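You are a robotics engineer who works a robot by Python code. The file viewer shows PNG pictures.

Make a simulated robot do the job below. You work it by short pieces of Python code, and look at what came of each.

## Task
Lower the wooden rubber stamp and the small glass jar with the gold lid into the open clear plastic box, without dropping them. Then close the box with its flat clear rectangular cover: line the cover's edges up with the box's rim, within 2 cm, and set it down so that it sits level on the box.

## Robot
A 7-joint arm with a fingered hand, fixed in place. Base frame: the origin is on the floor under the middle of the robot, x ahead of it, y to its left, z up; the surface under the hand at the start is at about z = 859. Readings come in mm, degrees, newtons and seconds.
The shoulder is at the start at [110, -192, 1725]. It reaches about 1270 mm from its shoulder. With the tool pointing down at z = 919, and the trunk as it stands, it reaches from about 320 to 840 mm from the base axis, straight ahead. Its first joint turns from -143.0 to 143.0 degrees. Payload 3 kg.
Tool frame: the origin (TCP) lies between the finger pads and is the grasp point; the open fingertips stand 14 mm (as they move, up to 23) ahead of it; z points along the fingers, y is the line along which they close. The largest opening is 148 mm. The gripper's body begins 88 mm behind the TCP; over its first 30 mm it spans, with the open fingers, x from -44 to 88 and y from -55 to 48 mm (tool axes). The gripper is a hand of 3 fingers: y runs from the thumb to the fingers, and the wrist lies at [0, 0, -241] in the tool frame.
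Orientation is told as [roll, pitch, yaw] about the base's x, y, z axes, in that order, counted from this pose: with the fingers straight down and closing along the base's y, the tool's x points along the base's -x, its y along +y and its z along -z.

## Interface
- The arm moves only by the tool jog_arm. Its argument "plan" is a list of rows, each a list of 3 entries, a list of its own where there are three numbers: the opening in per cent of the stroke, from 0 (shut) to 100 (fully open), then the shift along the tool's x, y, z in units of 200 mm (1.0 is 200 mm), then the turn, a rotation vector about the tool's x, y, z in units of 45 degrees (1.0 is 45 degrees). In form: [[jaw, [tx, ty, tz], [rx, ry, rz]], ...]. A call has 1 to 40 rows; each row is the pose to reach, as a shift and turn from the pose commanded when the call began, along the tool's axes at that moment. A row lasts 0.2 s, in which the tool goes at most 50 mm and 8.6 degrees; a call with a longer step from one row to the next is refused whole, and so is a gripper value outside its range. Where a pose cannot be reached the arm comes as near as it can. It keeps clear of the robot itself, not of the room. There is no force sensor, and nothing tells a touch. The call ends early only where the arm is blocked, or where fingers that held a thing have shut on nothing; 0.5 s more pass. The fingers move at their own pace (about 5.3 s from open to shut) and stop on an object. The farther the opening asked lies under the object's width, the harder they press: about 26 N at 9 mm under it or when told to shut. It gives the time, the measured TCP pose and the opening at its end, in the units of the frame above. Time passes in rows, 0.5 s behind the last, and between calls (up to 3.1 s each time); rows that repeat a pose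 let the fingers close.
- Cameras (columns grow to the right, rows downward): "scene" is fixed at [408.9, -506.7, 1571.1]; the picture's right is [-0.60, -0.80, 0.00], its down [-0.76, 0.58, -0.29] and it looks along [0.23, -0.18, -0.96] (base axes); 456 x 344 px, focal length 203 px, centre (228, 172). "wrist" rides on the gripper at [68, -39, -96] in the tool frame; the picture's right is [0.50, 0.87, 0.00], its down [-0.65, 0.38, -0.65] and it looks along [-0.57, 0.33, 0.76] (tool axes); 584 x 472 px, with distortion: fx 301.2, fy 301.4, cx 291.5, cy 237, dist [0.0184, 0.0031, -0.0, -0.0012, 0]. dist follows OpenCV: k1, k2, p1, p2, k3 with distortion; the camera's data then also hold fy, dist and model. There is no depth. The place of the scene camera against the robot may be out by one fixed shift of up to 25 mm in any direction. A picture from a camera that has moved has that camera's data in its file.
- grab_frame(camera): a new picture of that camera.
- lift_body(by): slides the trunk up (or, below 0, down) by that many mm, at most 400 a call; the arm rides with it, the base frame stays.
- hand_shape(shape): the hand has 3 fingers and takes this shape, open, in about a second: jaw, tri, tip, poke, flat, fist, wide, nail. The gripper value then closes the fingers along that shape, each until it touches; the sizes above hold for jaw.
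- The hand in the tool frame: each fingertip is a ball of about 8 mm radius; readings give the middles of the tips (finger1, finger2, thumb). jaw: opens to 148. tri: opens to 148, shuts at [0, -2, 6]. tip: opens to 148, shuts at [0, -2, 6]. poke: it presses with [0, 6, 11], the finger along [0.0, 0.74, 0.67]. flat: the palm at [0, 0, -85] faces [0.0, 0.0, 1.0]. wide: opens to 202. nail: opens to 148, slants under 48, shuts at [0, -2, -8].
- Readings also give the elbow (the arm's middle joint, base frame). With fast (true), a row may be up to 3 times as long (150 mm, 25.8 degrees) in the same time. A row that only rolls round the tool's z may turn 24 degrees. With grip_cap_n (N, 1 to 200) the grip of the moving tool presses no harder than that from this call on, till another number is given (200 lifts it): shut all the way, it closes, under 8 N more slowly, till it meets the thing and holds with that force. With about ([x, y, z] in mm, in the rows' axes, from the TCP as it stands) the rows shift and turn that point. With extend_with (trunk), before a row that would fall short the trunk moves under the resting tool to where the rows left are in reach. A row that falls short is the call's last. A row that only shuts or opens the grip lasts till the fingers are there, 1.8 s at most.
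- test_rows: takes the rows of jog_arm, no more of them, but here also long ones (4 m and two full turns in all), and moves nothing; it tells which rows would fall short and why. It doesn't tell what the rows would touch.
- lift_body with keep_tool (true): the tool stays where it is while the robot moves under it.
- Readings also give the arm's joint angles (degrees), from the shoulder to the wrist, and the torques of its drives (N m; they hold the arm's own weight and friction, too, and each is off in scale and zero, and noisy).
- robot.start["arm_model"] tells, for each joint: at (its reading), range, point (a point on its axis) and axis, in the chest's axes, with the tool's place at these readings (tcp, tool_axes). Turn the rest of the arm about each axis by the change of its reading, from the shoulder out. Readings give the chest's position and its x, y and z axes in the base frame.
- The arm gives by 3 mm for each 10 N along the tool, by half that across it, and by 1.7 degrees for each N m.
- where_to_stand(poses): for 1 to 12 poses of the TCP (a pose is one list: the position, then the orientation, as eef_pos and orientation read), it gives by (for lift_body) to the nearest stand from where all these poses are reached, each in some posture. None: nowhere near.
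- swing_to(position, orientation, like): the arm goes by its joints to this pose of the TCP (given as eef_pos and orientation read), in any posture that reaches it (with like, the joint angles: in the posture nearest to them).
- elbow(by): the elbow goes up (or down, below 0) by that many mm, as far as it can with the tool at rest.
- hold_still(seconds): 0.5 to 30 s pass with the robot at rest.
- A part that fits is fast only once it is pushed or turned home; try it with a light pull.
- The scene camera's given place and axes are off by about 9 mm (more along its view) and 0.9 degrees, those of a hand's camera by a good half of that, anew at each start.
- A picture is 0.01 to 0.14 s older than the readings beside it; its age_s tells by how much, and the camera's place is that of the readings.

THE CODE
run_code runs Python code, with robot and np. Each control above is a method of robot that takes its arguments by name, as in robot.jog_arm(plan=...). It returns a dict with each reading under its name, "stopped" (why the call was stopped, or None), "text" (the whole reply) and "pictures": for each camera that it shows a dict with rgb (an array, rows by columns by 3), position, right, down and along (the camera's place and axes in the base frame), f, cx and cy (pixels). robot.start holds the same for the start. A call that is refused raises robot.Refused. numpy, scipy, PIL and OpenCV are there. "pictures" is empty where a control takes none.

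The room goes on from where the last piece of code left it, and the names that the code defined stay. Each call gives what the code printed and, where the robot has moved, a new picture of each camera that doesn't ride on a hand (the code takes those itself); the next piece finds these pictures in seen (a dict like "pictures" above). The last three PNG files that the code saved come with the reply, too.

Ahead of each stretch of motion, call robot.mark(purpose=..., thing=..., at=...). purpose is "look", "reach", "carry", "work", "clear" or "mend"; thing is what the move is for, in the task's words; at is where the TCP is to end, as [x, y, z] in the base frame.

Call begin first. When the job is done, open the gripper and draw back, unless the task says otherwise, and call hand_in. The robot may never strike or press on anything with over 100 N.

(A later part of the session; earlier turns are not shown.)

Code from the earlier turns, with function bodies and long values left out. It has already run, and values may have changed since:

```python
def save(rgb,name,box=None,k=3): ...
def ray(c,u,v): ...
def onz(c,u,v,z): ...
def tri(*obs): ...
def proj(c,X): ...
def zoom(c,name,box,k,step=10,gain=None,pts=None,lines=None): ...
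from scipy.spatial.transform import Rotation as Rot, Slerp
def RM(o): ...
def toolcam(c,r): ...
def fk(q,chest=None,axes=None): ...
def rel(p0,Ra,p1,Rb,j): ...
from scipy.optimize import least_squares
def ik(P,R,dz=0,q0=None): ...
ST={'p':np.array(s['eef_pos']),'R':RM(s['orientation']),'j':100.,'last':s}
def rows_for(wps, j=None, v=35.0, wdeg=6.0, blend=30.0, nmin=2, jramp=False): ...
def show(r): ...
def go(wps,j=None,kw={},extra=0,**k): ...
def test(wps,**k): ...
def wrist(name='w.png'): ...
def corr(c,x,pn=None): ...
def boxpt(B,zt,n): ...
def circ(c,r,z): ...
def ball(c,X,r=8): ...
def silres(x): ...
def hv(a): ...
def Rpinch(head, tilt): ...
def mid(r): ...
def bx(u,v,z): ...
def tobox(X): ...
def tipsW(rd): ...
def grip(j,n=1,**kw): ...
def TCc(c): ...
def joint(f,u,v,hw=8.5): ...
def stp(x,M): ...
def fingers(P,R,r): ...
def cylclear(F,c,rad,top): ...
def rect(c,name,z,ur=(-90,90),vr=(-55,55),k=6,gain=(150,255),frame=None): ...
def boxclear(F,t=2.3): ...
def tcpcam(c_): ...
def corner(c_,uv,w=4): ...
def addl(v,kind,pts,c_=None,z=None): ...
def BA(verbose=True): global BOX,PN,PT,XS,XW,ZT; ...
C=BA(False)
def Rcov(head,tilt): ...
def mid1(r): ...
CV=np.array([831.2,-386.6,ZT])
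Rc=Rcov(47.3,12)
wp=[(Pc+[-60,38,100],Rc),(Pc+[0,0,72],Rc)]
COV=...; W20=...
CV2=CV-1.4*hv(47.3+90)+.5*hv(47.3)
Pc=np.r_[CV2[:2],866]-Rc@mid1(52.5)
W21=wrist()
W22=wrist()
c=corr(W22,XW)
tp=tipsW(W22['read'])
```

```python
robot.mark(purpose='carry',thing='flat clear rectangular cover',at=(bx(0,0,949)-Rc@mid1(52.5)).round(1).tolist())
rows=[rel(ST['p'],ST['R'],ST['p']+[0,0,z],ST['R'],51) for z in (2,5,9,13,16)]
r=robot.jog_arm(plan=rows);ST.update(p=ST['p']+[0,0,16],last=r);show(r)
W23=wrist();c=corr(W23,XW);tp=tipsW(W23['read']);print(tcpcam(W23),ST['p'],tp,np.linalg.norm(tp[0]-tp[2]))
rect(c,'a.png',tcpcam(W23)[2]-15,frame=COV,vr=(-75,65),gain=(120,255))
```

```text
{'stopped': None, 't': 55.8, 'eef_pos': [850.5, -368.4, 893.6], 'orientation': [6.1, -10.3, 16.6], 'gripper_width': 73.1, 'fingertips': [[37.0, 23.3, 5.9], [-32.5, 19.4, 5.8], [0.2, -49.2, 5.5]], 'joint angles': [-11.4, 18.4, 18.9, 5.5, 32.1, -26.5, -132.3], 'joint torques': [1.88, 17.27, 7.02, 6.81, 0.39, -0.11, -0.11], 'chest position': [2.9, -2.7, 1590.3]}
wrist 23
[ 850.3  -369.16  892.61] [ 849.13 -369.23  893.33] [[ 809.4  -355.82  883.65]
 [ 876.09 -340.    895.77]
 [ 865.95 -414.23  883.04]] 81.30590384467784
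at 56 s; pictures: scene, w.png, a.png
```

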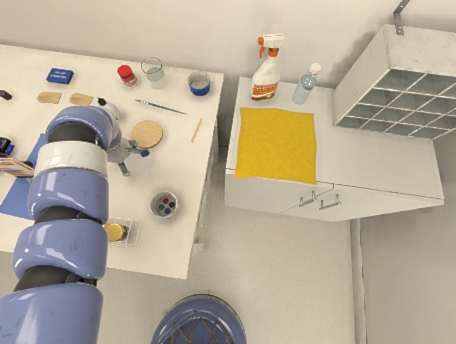

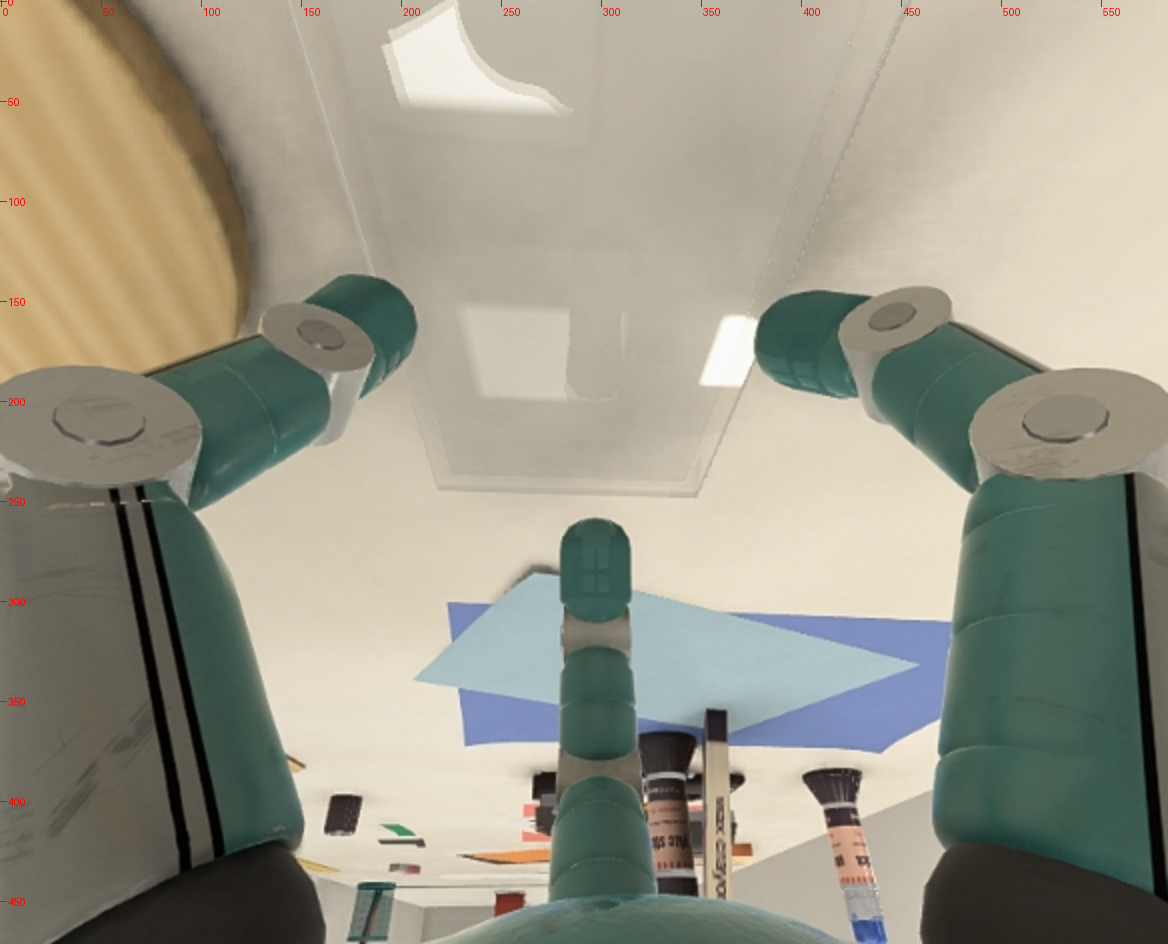

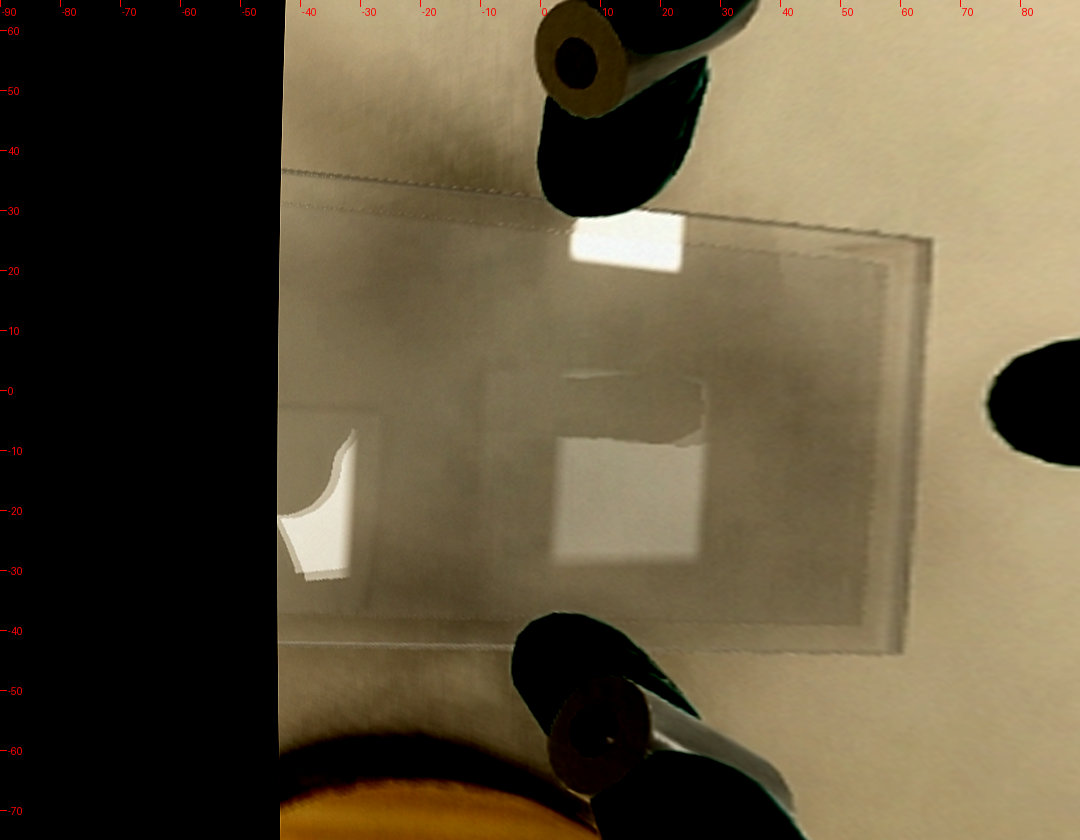

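```python
W24=wrist();c=corr(W24,XW)
sc=robot.grab_frame(camera='scene')['pictures']['scene']
zoom(sc,'b.png',(80,110,200,210),8)
rect(c,'a.png',865,frame=COV,vr=(-75,65),ur=(-80,100),gain=(120,255))
```

```text
wrist 24
at 56 s; pictures: w.png, b.png, a.png
```

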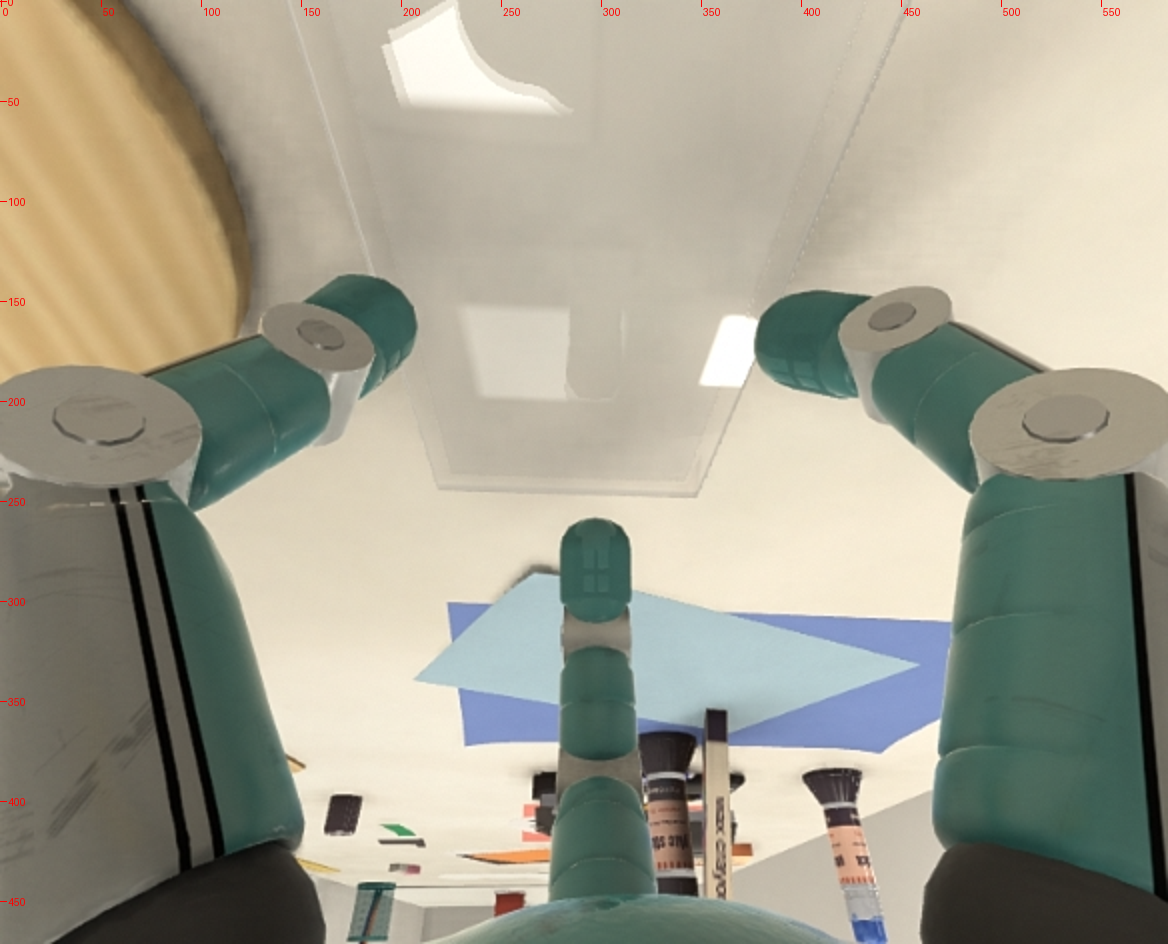

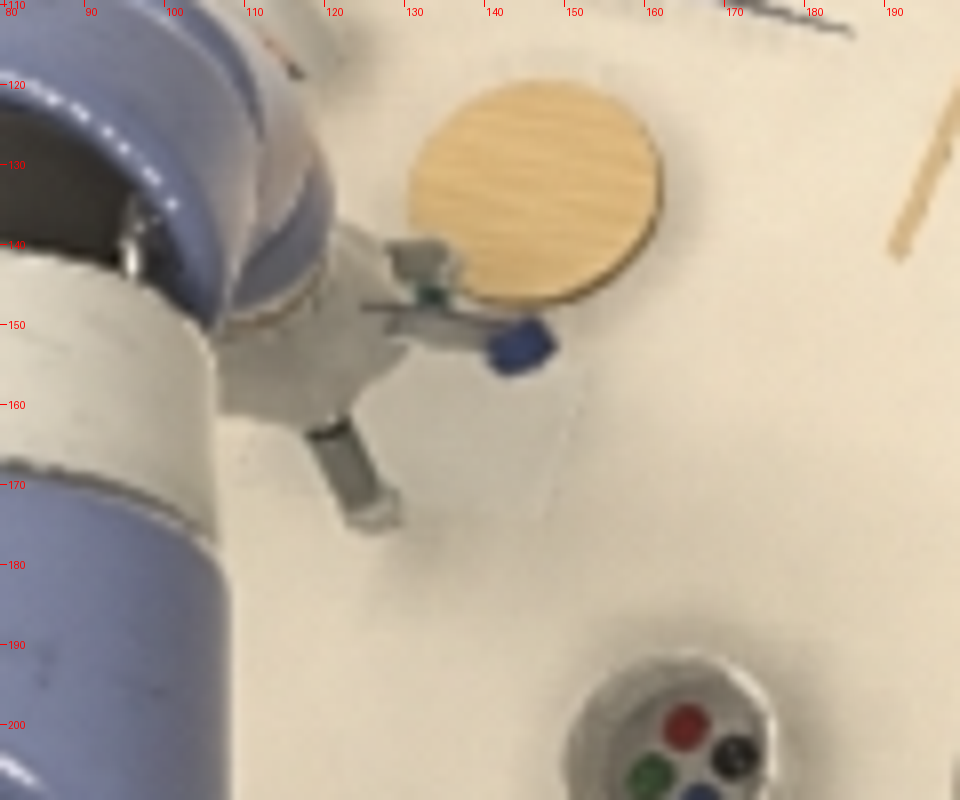

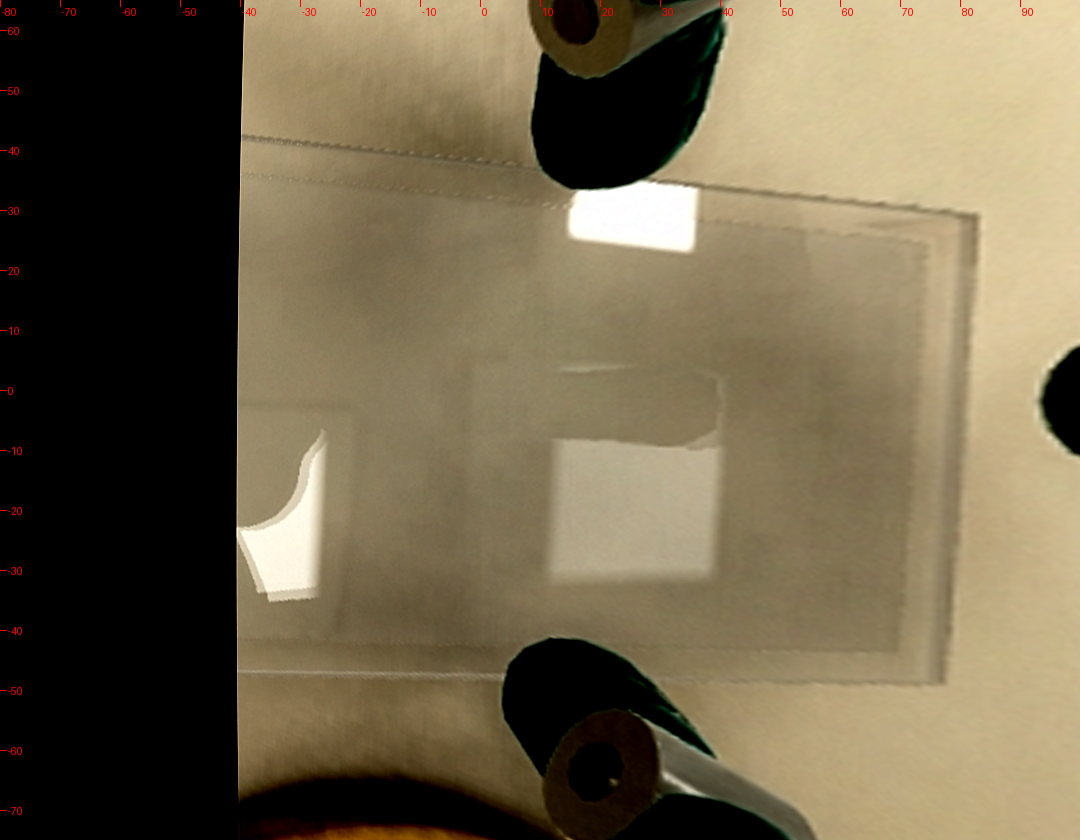

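```python
def cv(u,v,z): return np.r_[COV[0][:2],z]+u*hv(COV[1])+v*hv(COV[1]+90)
def fitcover(c,z,left,right,far,Wd=78.4,L=148):
    obs=[(k,proj(c,cv(u,v,z))[0]) for k,pts in (('l',left),('r',right),('f',far)) for u,v in pts]
    def pose(x): return x[:3],Rot.from_euler('xyz',x[3:],degrees=True).as_matrix()
    def f(x):
        P,R=pose(x);r=[]
        for k,uv in obs:
            o,d=ray(c,*uv);o=R.T@(o-P);d=R.T@d;X=o-d*o[2]/d[2]
            r.append({'l':X[1]-Wd/2,'r':X[1]+Wd/2,'f':X[0]-L/2}[k])
        return np.r_[r,x[3]*.05]
    rs=least_squares(f,np.r_[cv(0,0,z),0,0,COV[1]]);return rs.x,pose(rs.x)
for W,z,l,r_,f_ in ((W21,865.5,[(-40,37.5),(70,37.3)],[(-40,-41.5),(70,-42)],[(76.5,35),(76.3,-38)]),(W22,865.5,[(-45,38.6),(70,37.2)],[(-45,-39),(70,-40.6)],[(74.6,35),(74,-38)]),(W24,865,[(-39,42.6),(80,29.7)],[(-39,-46.8),(75,-49)],[(83,27),(77.7,-46)])):
    c=corr(W,XW);x,(P,R)=fitcover(c,z,l,r_,f_)
    tp=tcpcam(W)+np.array(W['read']['fingertips'])@RM(W['read']['orientation']).T
    print(x,'\n',(tp-P)@R)
zoom(corr(W24,XW),'a.png',(130,115,230,200),10,lines=[ball(corr(W24,XW),X) for X in tp])
zoom(corr(W24,XW),'b.png',(360,125,460,210),10,lines=[ball(corr(W24,XW),X) for X in tp])
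zoom(corr(W20,XW),'c.png',(270,275,325,345),14,gain=(0,200))
```

```text
[ 833.29 -387.49  866.35   -0.02   -0.19   47.11] 
 [[ -3.84  52.81   4.42]
 [ 84.55   1.06  20.66]
 [ -3.73 -51.14   2.61]]
[ 832.68 -386.05  864.61   -0.18   -0.12   46.55] 
 [[ -1.63  45.26   4.85]
 [ 58.8    0.49  16.51]
 [ -3.12 -44.9    2.6 ]]
[ 839.77 -385.67  872.92    0.54    5.95   43.94] 
 [[ -2.83  42.25   9.1 ]
 [ 54.61   7.53  27.59]
 [ -2.57 -39.06   9.28]]
at 56 s; pictures: a.png, b.png, c.png
```

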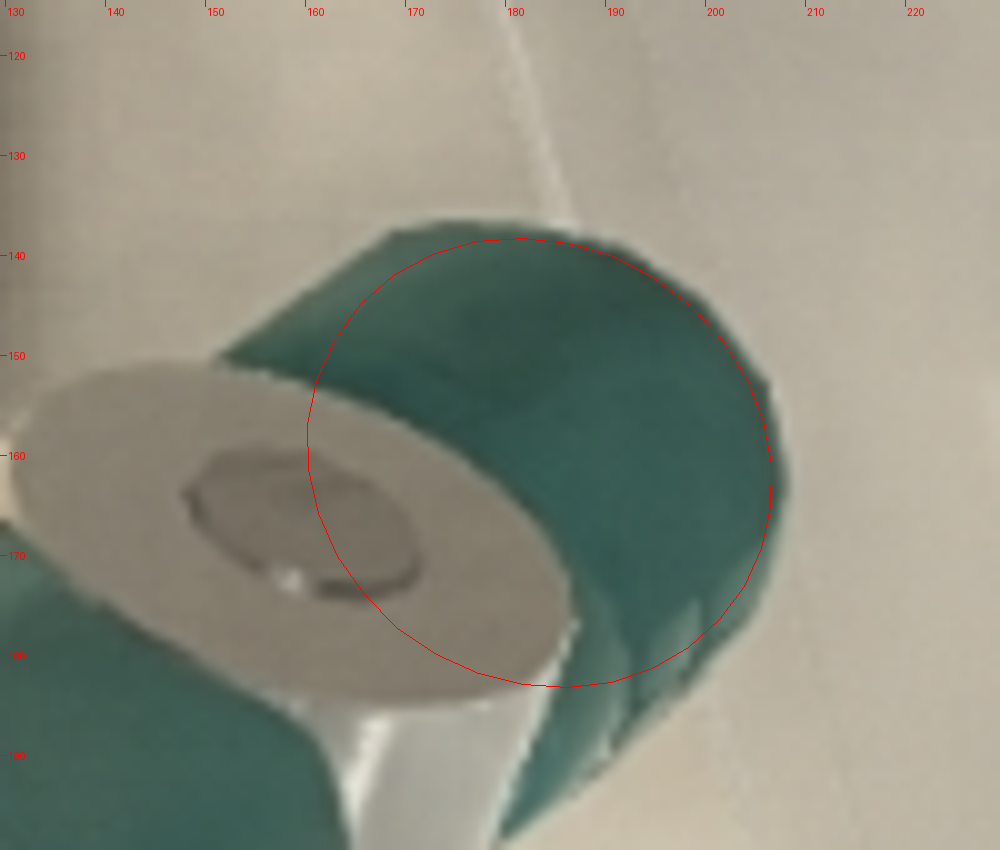

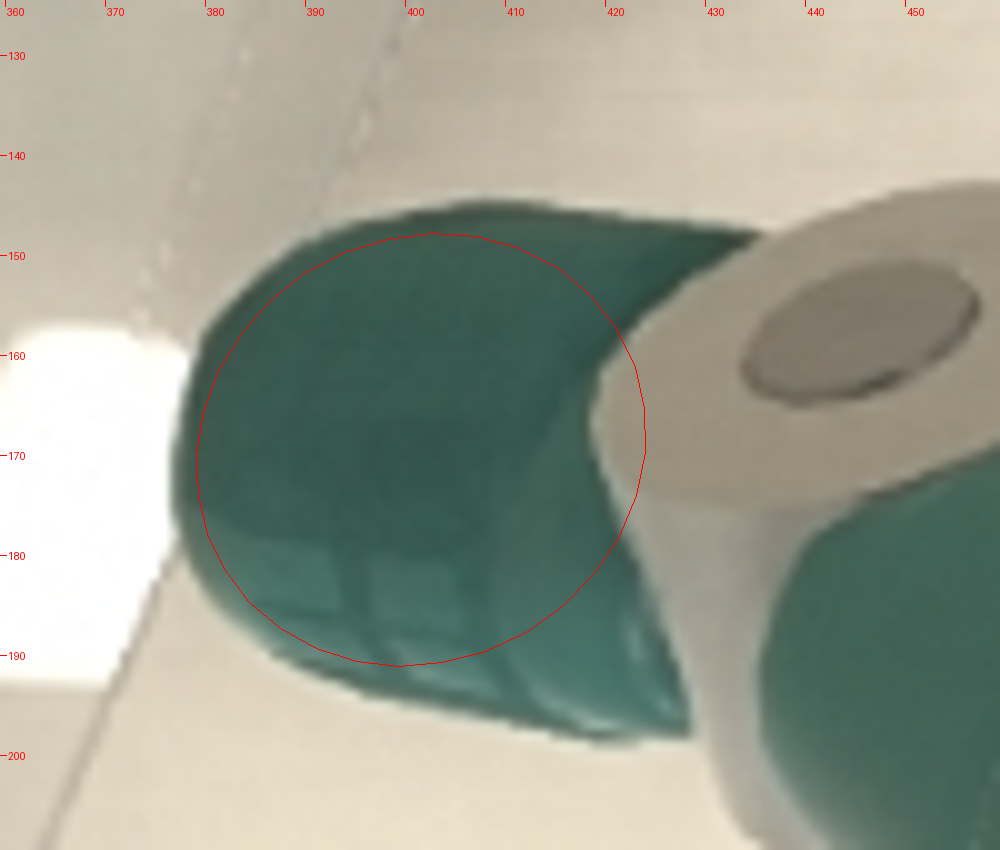

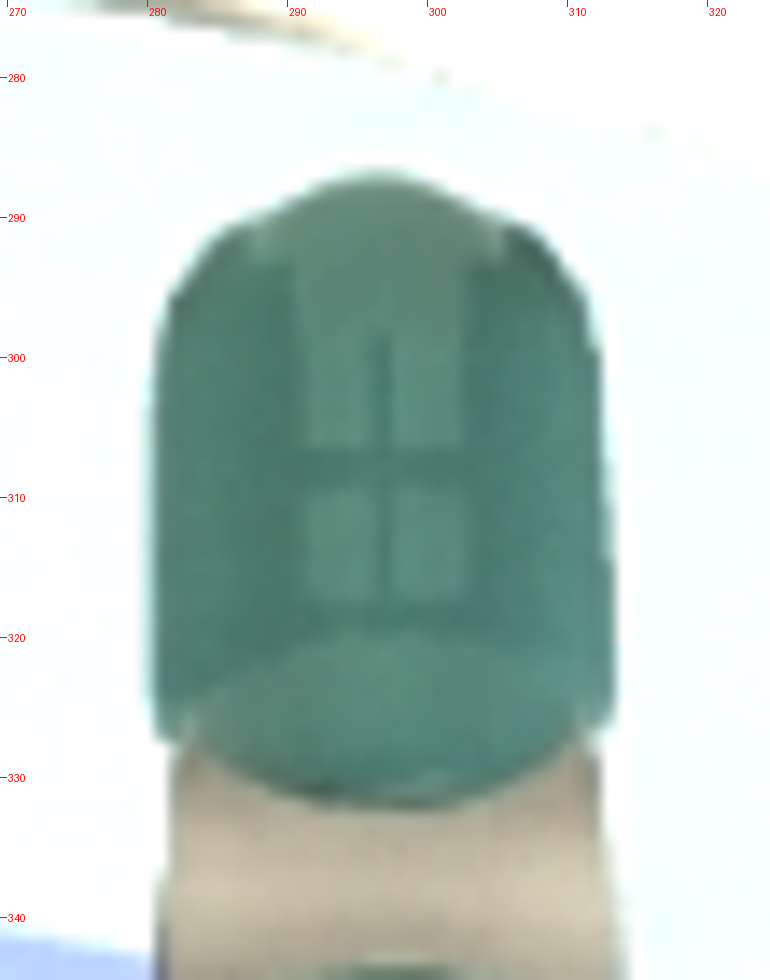

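```python
ST['p']=.5*(tcpcam(W24)+np.array(W24['read']['eef_pos']))
pv=(tp[0]+tp[2])/2+[0,0,-10]
Q=Rot.from_rotvec(-hv(44+90)*6,degrees=True).as_matrix()
go([(pv+Q@(ST['p']-pv)+[0,0,4],Q@ST['R'])],v=2,wdeg=2)
W25=wrist();c=corr(W25,XW);tp=tipsW(W25['read']);print(tcpcam(W25),ST['p'],tp,np.linalg.norm(tp[0]-tp[2]))
rect(c,'a.png',877,frame=COV,vr=(-75,65),ur=(-80,100),gain=(120,255))
```

```text
{'stopped': None, 't': 57.4, 'eef_pos': [847.6, -371.3, 899.0], 'orientation': [8.8, -15.5, 16.1], 'gripper_width': 75.9, 'fingertips': [[38.5, 23.7, 5.7], [-39.6, 22.3, 6.4], [-0.3, -45.9, 6.1]], 'joint angles': [-10.2, 16.5, 20.1, 7.5, 41.8, -27.0, -132.9], 'joint torques': [1.66, 17.58, 7.15, 2.1, 0.44, -0.01, -0.05], 'chest position': [2.7, -2.8, 1590.6]}
wrist 25
[ 848.69 -371.34  898.17] [ 848.75 -370.37  899.2 ] [[ 805.73 -358.1   886.78]
 [ 878.63 -338.39  906.78]
 [ 863.55 -412.94  886.5 ]] 79.68538134438464
at 57 s; pictures: scene, w.png, a.png
```

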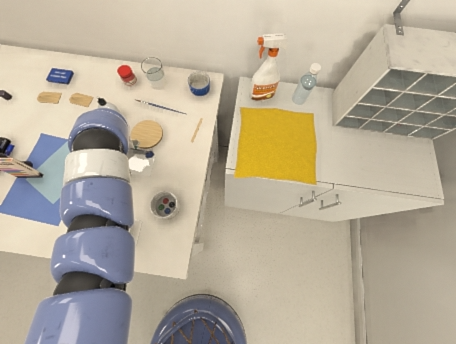

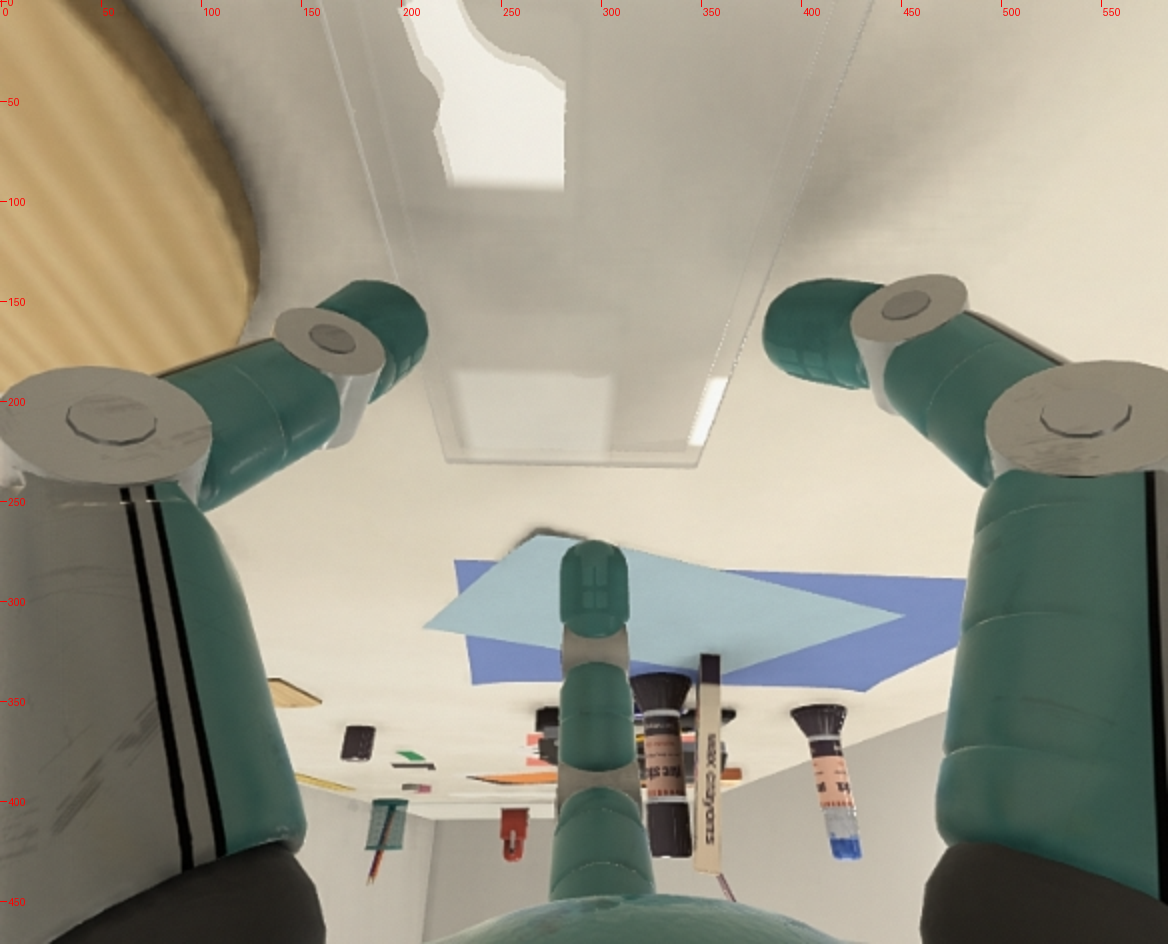

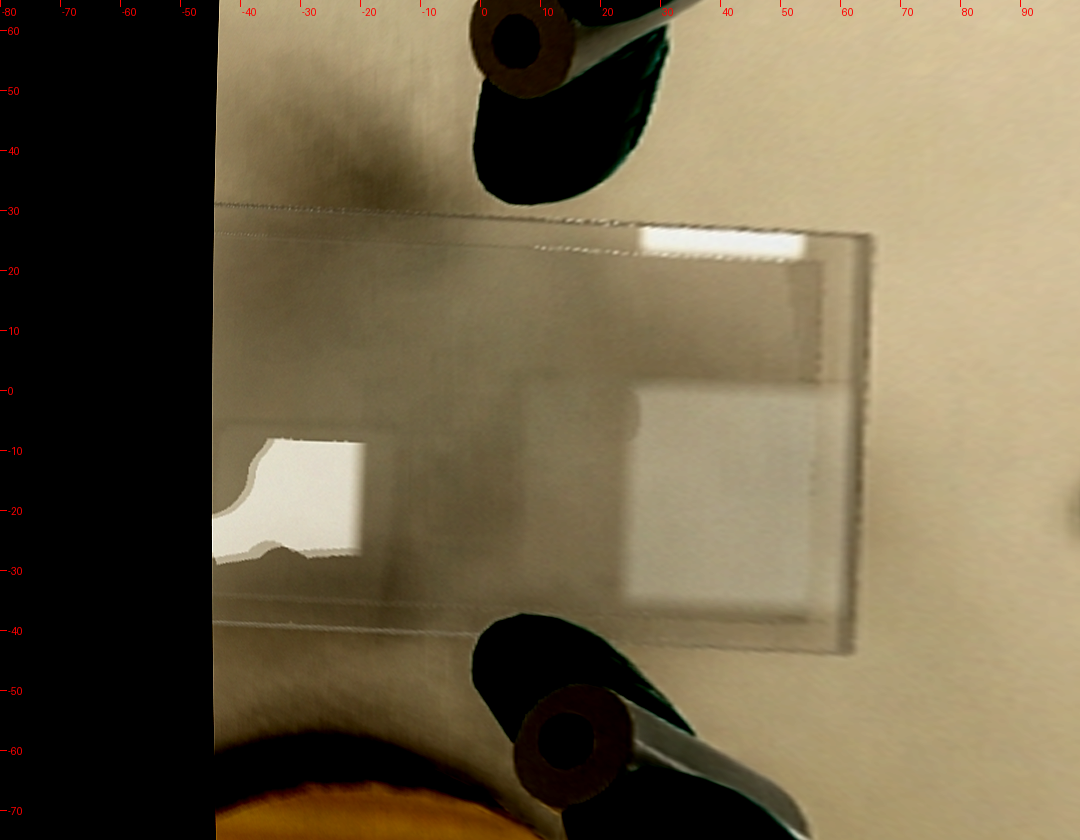

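```python
c=corr(W25,XW)
x,(P,R)=fitcover(c,877,[(-43,31.2),(62,26.2)],[(-43,-38.7),(60,-44)],[(65.6,24),(62.4,-42)]);print(x)
COV=(P[:2].copy(),x[5])
ST['p']=.7*tcpcam(W25)+.3*np.array(W25['read']['eef_pos'])
Rc=Rot.from_rotvec(-hv(x[5])*0.9,degrees=True).as_matrix()@Rcov(x[5],10)
print((Rc@np.array([[45,26,6],[0,-52,6]]).T).T)
Pc=np.r_[P[:2],863.3]+1.5*hv(x[5])-Rc@mid1(52.5);print(Pc)
robot.mark(purpose='mend',thing='flat clear rectangular cover',at=Pc.round(1).tolist())
rows,_,_,_=rows_for([(Pc+[0,0,21],Rc)],j=68,v=6,wdeg=3)
rows+=[rel(ST['p'],ST['R'],Pc+[0,0,z],Rc,68) for z in (17,12,7,3,0)]
r=robot.jog_arm(plan=rows);ST.update(p=Pc,R=Rc,j=68,last=r);show(r)
W26=wrist();c=corr(W26,XW);print(tcpcam(W26),ST['p'],tipsW(W26['read']))
rect(c,'a.png',865.5,frame=COV,vr=(-75,65),gain=(120,255))
```

```text
[ 839.99 -385.59  866.     -0.05   -0.29   44.45]
[[-48.92  14.84 -11.12]
 [ 14.11 -49.46  -9.72]]
[ 858.66 -367.05  873.77]
{'stopped': None, 't': 59.9, 'eef_pos': [856.5, -367.7, 879.6], 'orientation': [4.4, -8.1, 14.1], 'gripper_width': 98.5, 'fingertips': [[48.1, 28.9, 4.8], [-50.1, 28.9, 6.1], [-0.2, -57.8, 5.7]], 'joint angles': [-8.9, 20.7, 16.0, 2.3, 23.8, -24.0, -130.8], 'joint torques': [1.71, -12.33, 1.15, -14.51, -0.44, -1.67, -0.18], 'chest position': [2.8, -1.8, 1590.3]}
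wrist 26
[ 855.09 -368.29  879.32] [ 858.66 -367.05  873.77] [[ 803.56 -350.91  870.28]
 [ 898.   -327.08  882.83]
 [ 872.01 -422.77  869.61]]
at 60 s; pictures: scene, w.png, a.png
```

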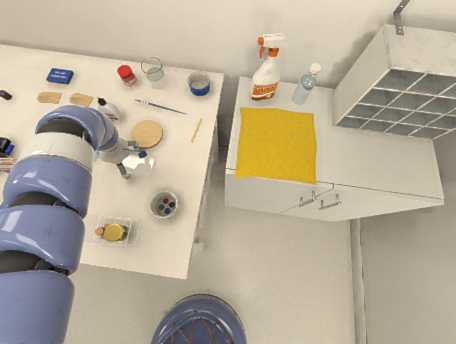

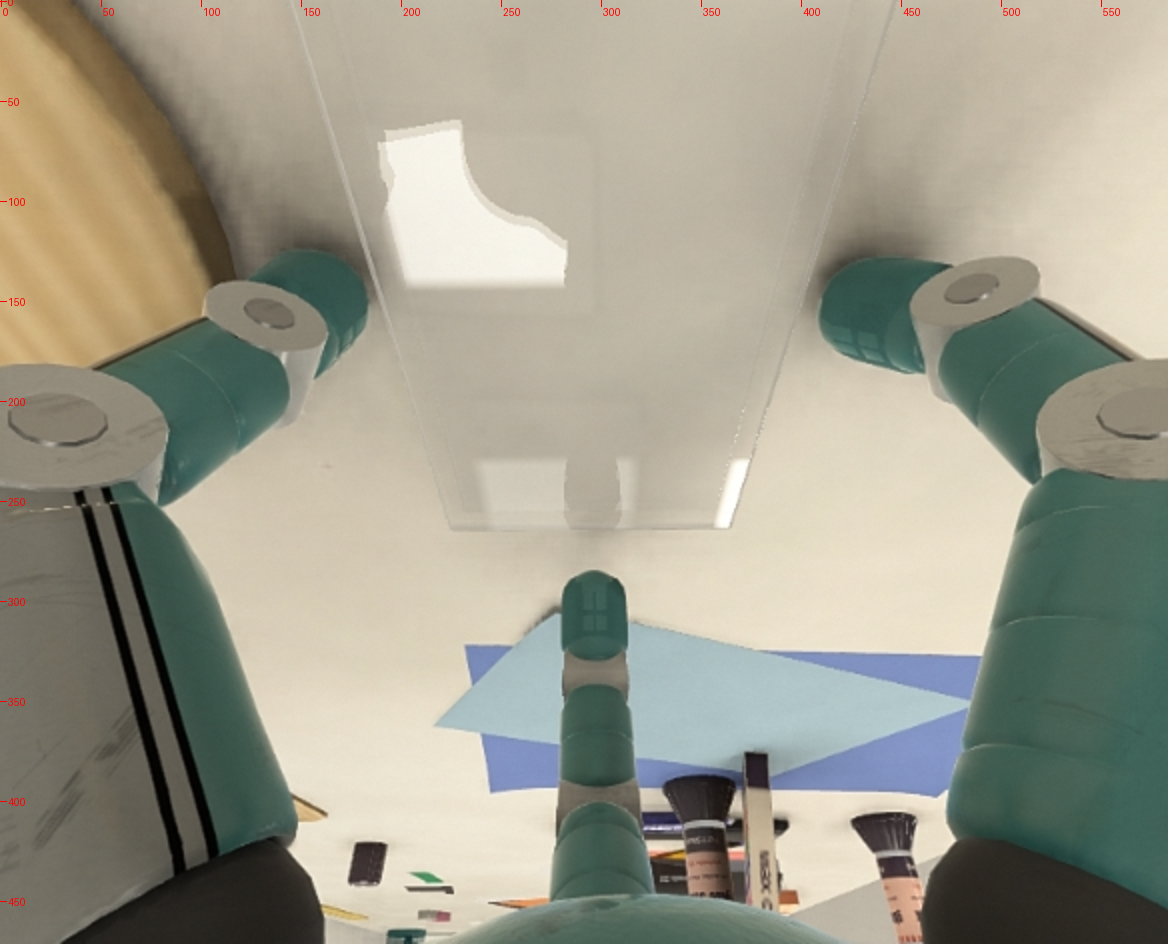

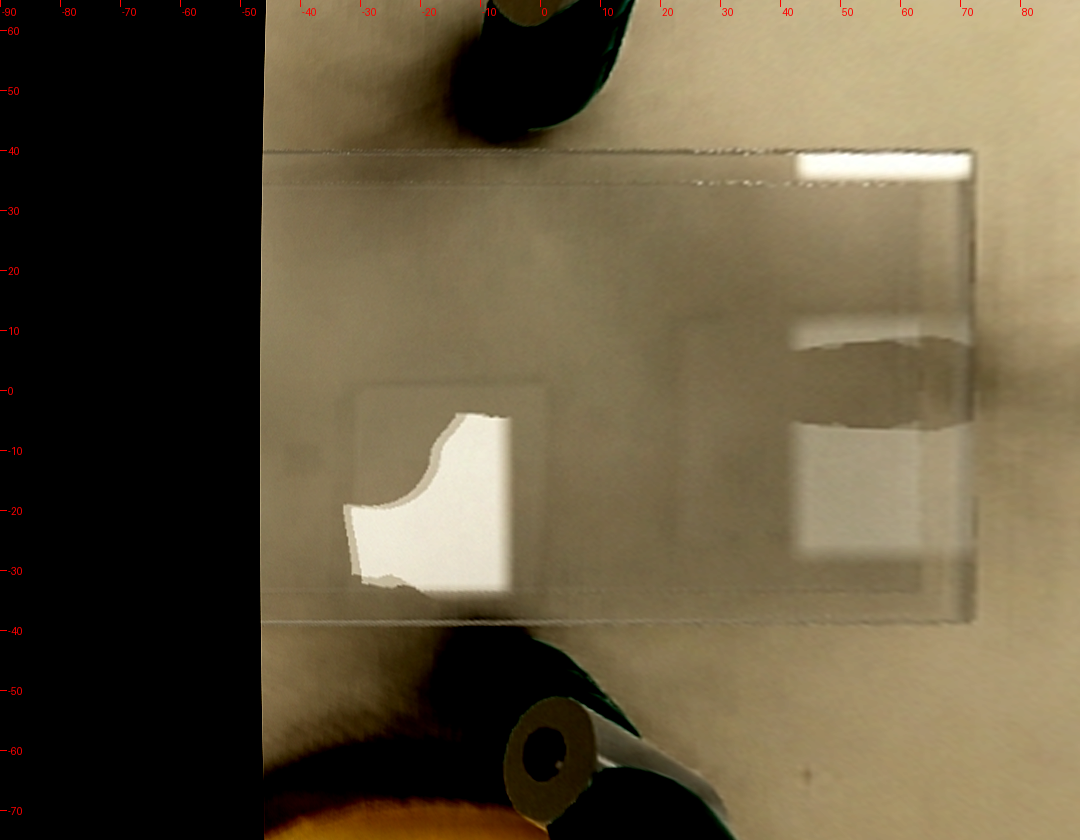

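```python
grip(51,n=4,grip_cap_n=8)
W27=wrist();c=corr(W27,XW);tp=tipsW(W27['read']);print(tcpcam(W27),ST['p'],tp,np.linalg.norm(tp[0]-tp[2]))
rect(c,'a.png',865.5,frame=COV,vr=(-75,65),gain=(120,255))
zoom(c,'b.png',(110,90,490,220),3)
```

```text
{'stopped': None, 't': 61.2, 'eef_pos': [854.0, -367.4, 878.8], 'orientation': [4.3, -8.0, 14.1], 'gripper_width': 78.1, 'fingertips': [[44.8, 29.9, 4.8], [-33.5, 19.1, 5.3], [0.0, -48.7, 5.3]], 'joint angles': [-9.1, 20.6, 16.1, 2.3, 23.8, -24.0, -130.7], 'joint torques': [-0.41, 1.17, -1.11, -7.81, 0.64, 1.76, -0.08], 'chest position': [1.4, -1.9, 1590.9]}
wrist 27
[ 854.   -367.98  876.91] [ 858.66 -367.05  873.77] [[ 803.96 -348.85  870.05]
 [ 881.96 -340.33  879.65]
 [ 866.94 -413.81  869.95]] 90.47237147328461
at 61 s; pictures: scene, w.png, a.png, b.png
```

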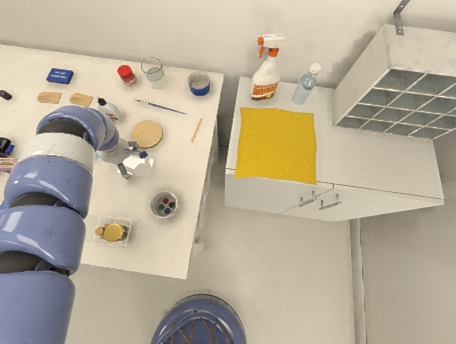

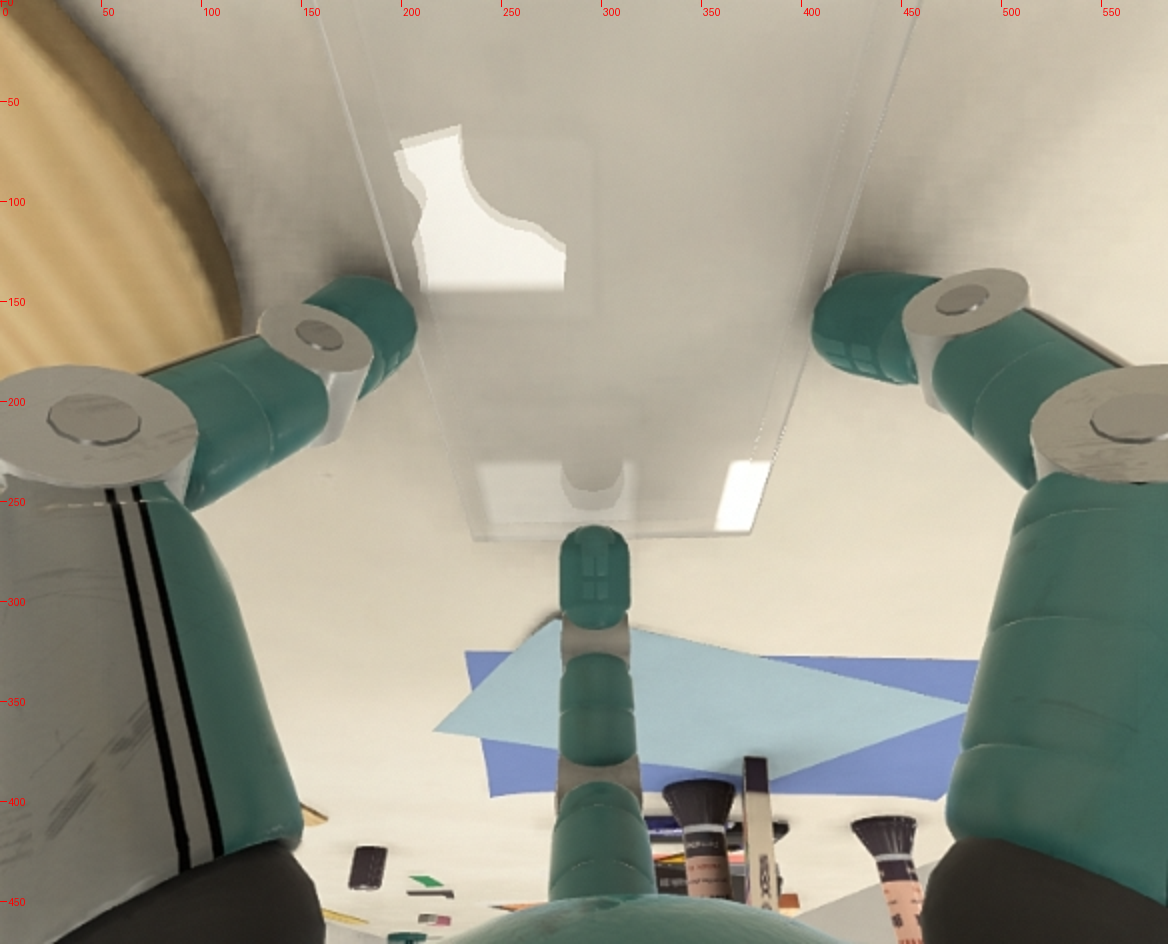

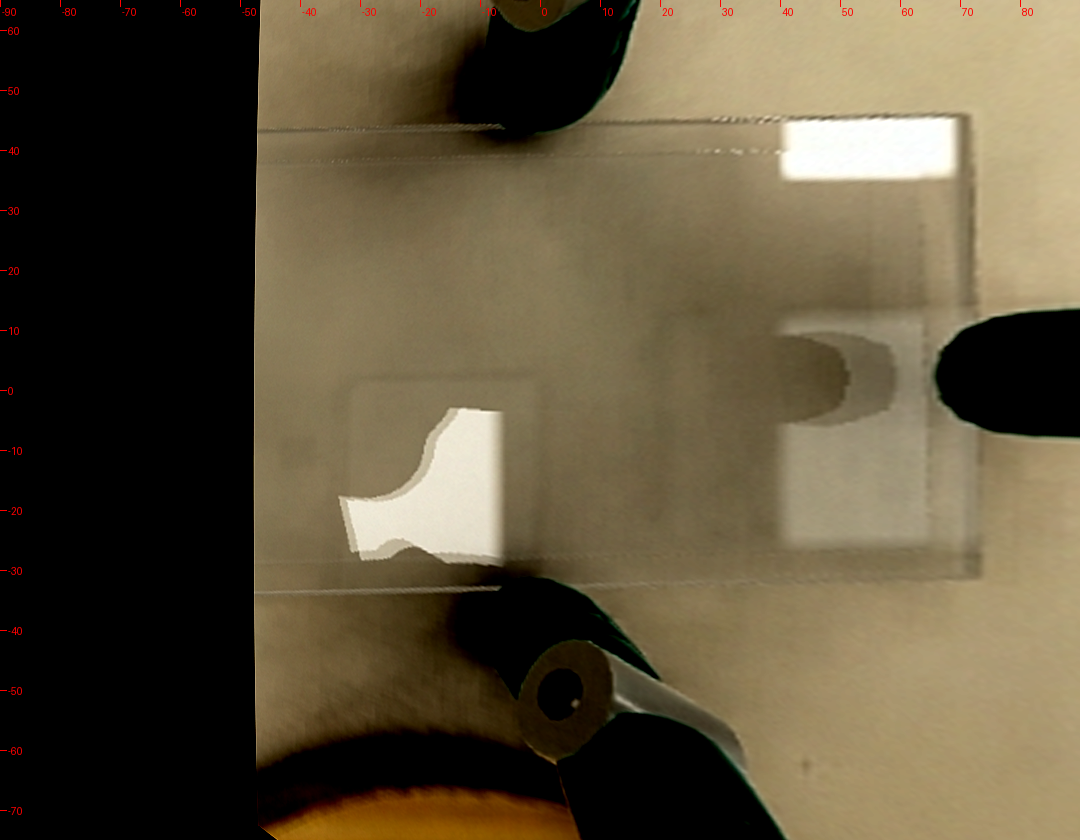

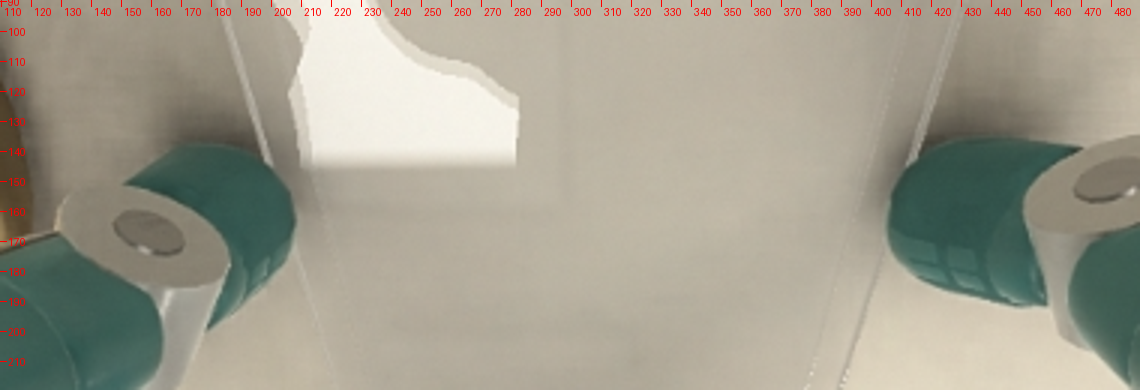

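```python
x27,(P,R)=fitcover(c,865.5,[(-45,43.5),(68,46.2)],[(-45,-33.8),(70,-31.3)],[(72,43),(73.8,-28)]);print(x27,(tcpcam(W27)+np.array(W27['read']['fingertips'])@RM(W27['read']['orientation']).T-P)@R)
robot.mark(purpose='carry',thing='flat clear rectangular cover',at=(bx(0,0,949)-Rc@mid1(52.5)).round(1).tolist())
rows=[rel(ST['p'],ST['R'],ST['p']+[dx,0,z],ST['R'],51) for dx,z in ((-1,1.5),(-2,3.5),(-3,6),(-3,9),(-3,12))]
r=robot.jog_arm(plan=rows,grip_cap_n=5);ST.update(p=ST['p']+[-3,0,12],last=r);show(r)
W28=wrist();c=corr(W28,XW);tp=tipsW(W28['read']);print(tcpcam(W28),ST['p'],tp,np.linalg.norm(tp[0]-tp[2]))
rect(c,'a.png',871,frame=COV,vr=(-75,65),gain=(120,255))
zoom(c,'b.png',(110,90,490,220),3)
```

```text
[ 836.14 -381.01  864.22   -0.1    -0.15   45.75] [[  0.18  45.07   4.  ]
 [ 60.73  -4.86  13.36]
 [ -2.4  -45.36   3.76]]
{'stopped': None, 't': 62.8, 'eef_pos': [854.6, -366.1, 886.5], 'orientation': [4.1, -9.2, 14.2], 'gripper_width': 72.4, 'fingertips': [[38.8, 25.8, 6.0], [-34.5, 20.5, 4.7], [-0.2, -44.6, 6.0]], 'joint angles': [-13.6, 19.5, 19.0, 3.6, 28.3, -24.9, -130.4], 'joint torques': [1.66, 19.19, 5.56, 4.3, 0.25, 0.04, -0.09], 'chest position': [4.5, -2.1, 1589.9]}
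wrist 28
[ 853.56 -366.45  885.82] [ 855.66 -367.05  885.77] [[ 811.69 -349.97  876.21]
 [ 883.02 -337.47  888.84]
 [ 867.02 -408.4   877.48]] 80.48080516495841
at 63 s; pictures: scene, w.png, a.png, b.png
```

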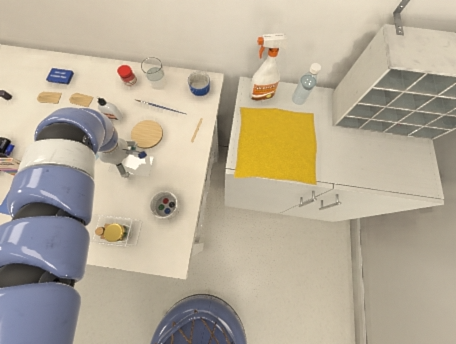

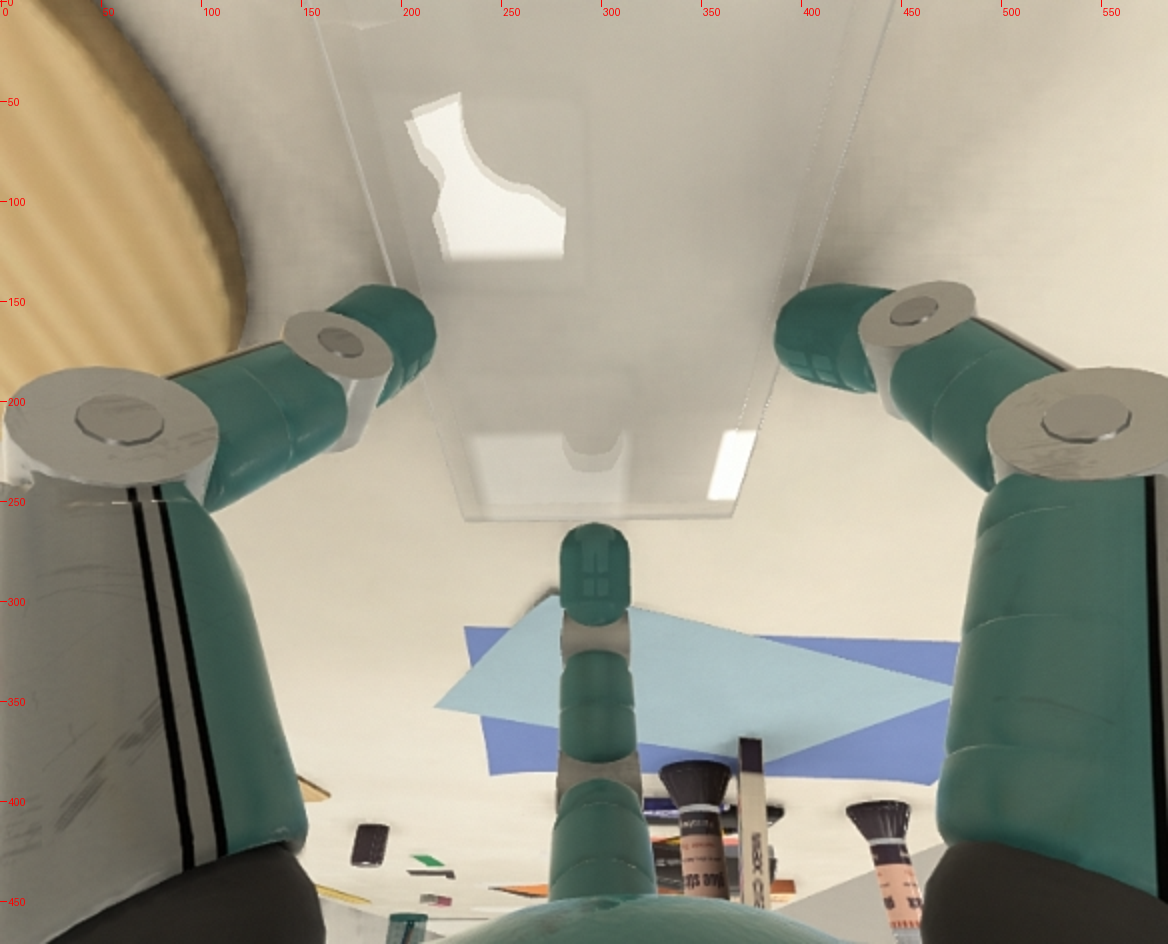

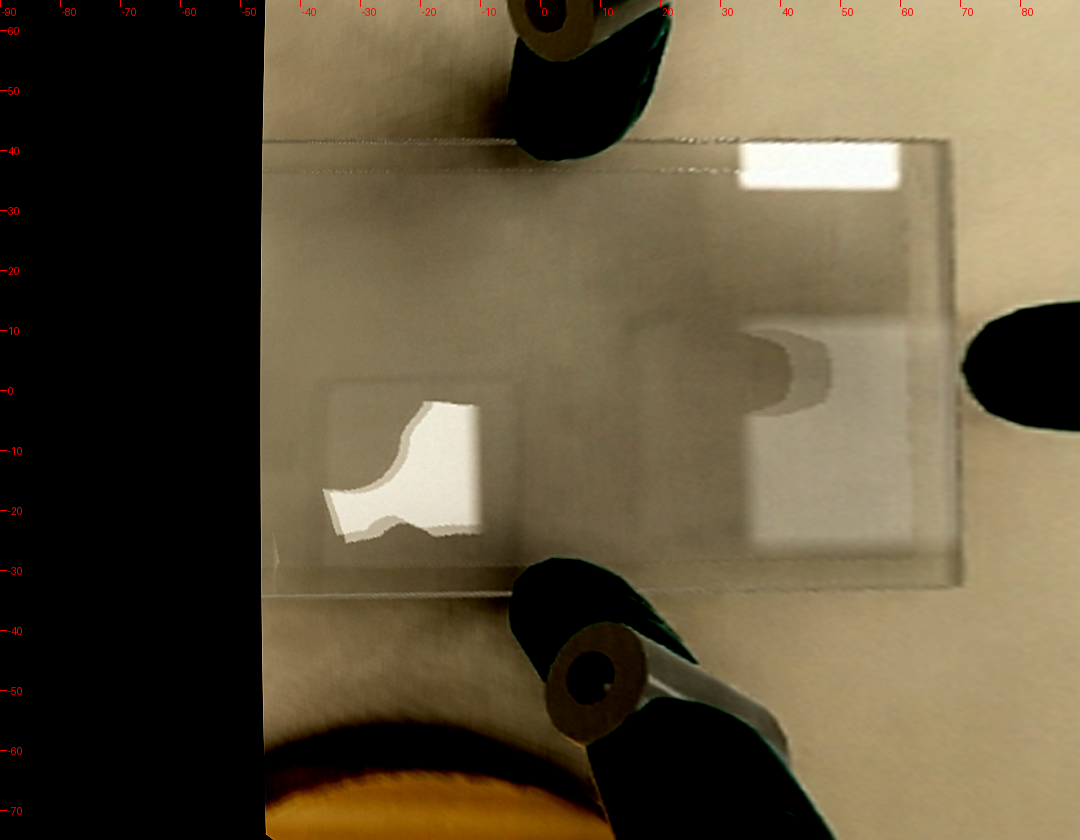

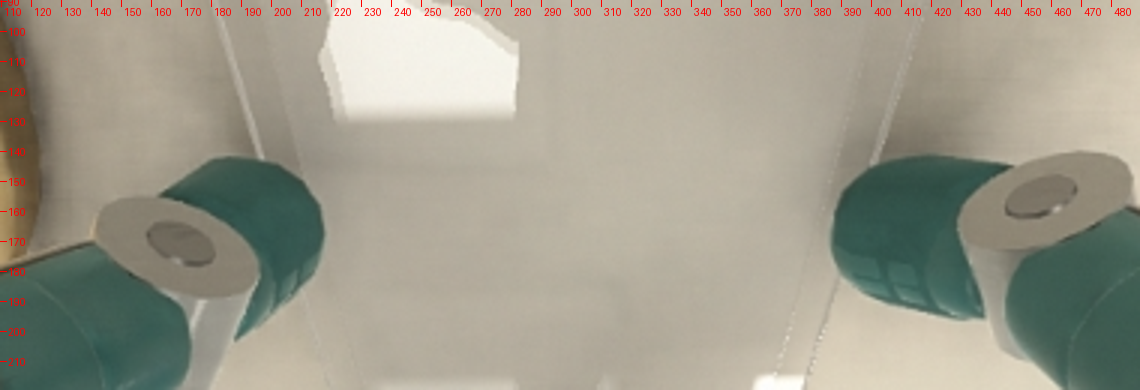

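```python
x28,(P,R)=fitcover(c,871,[(-45,41.7),(66,41.9)],[(-45,-34.5),(68,-32.6)],[(68.5,40),(70.4,-30)]);print(x28,(tcpcam(W28)+np.array(W28['read']['fingertips'])@RM(W28['read']['orientation']).T-P)@R)
FR=(P[:2].copy(),47.3)
rect(C[1],'a.png',ZT,frame=FR,ur=(-380,100),vr=(-200,200),k=2,gain=(0,255))
rect(C['S'],'b.png',ZT,frame=FR,ur=(-380,100),vr=(-200,200),k=2,gain=(0,255))
rect(C[0],'c.png',ZT,frame=FR,ur=(-340,-200),vr=(-80,80),k=6,gain=(0,255))
```

```text
[ 838.91 -380.66  867.27   -0.71    1.11   44.99] [[  1.31  41.32   8.79]
 [ 60.33  -0.43  22.05]
 [ -0.9  -39.13   9.03]]
at 63 s; pictures: a.png, b.png, c.png
```

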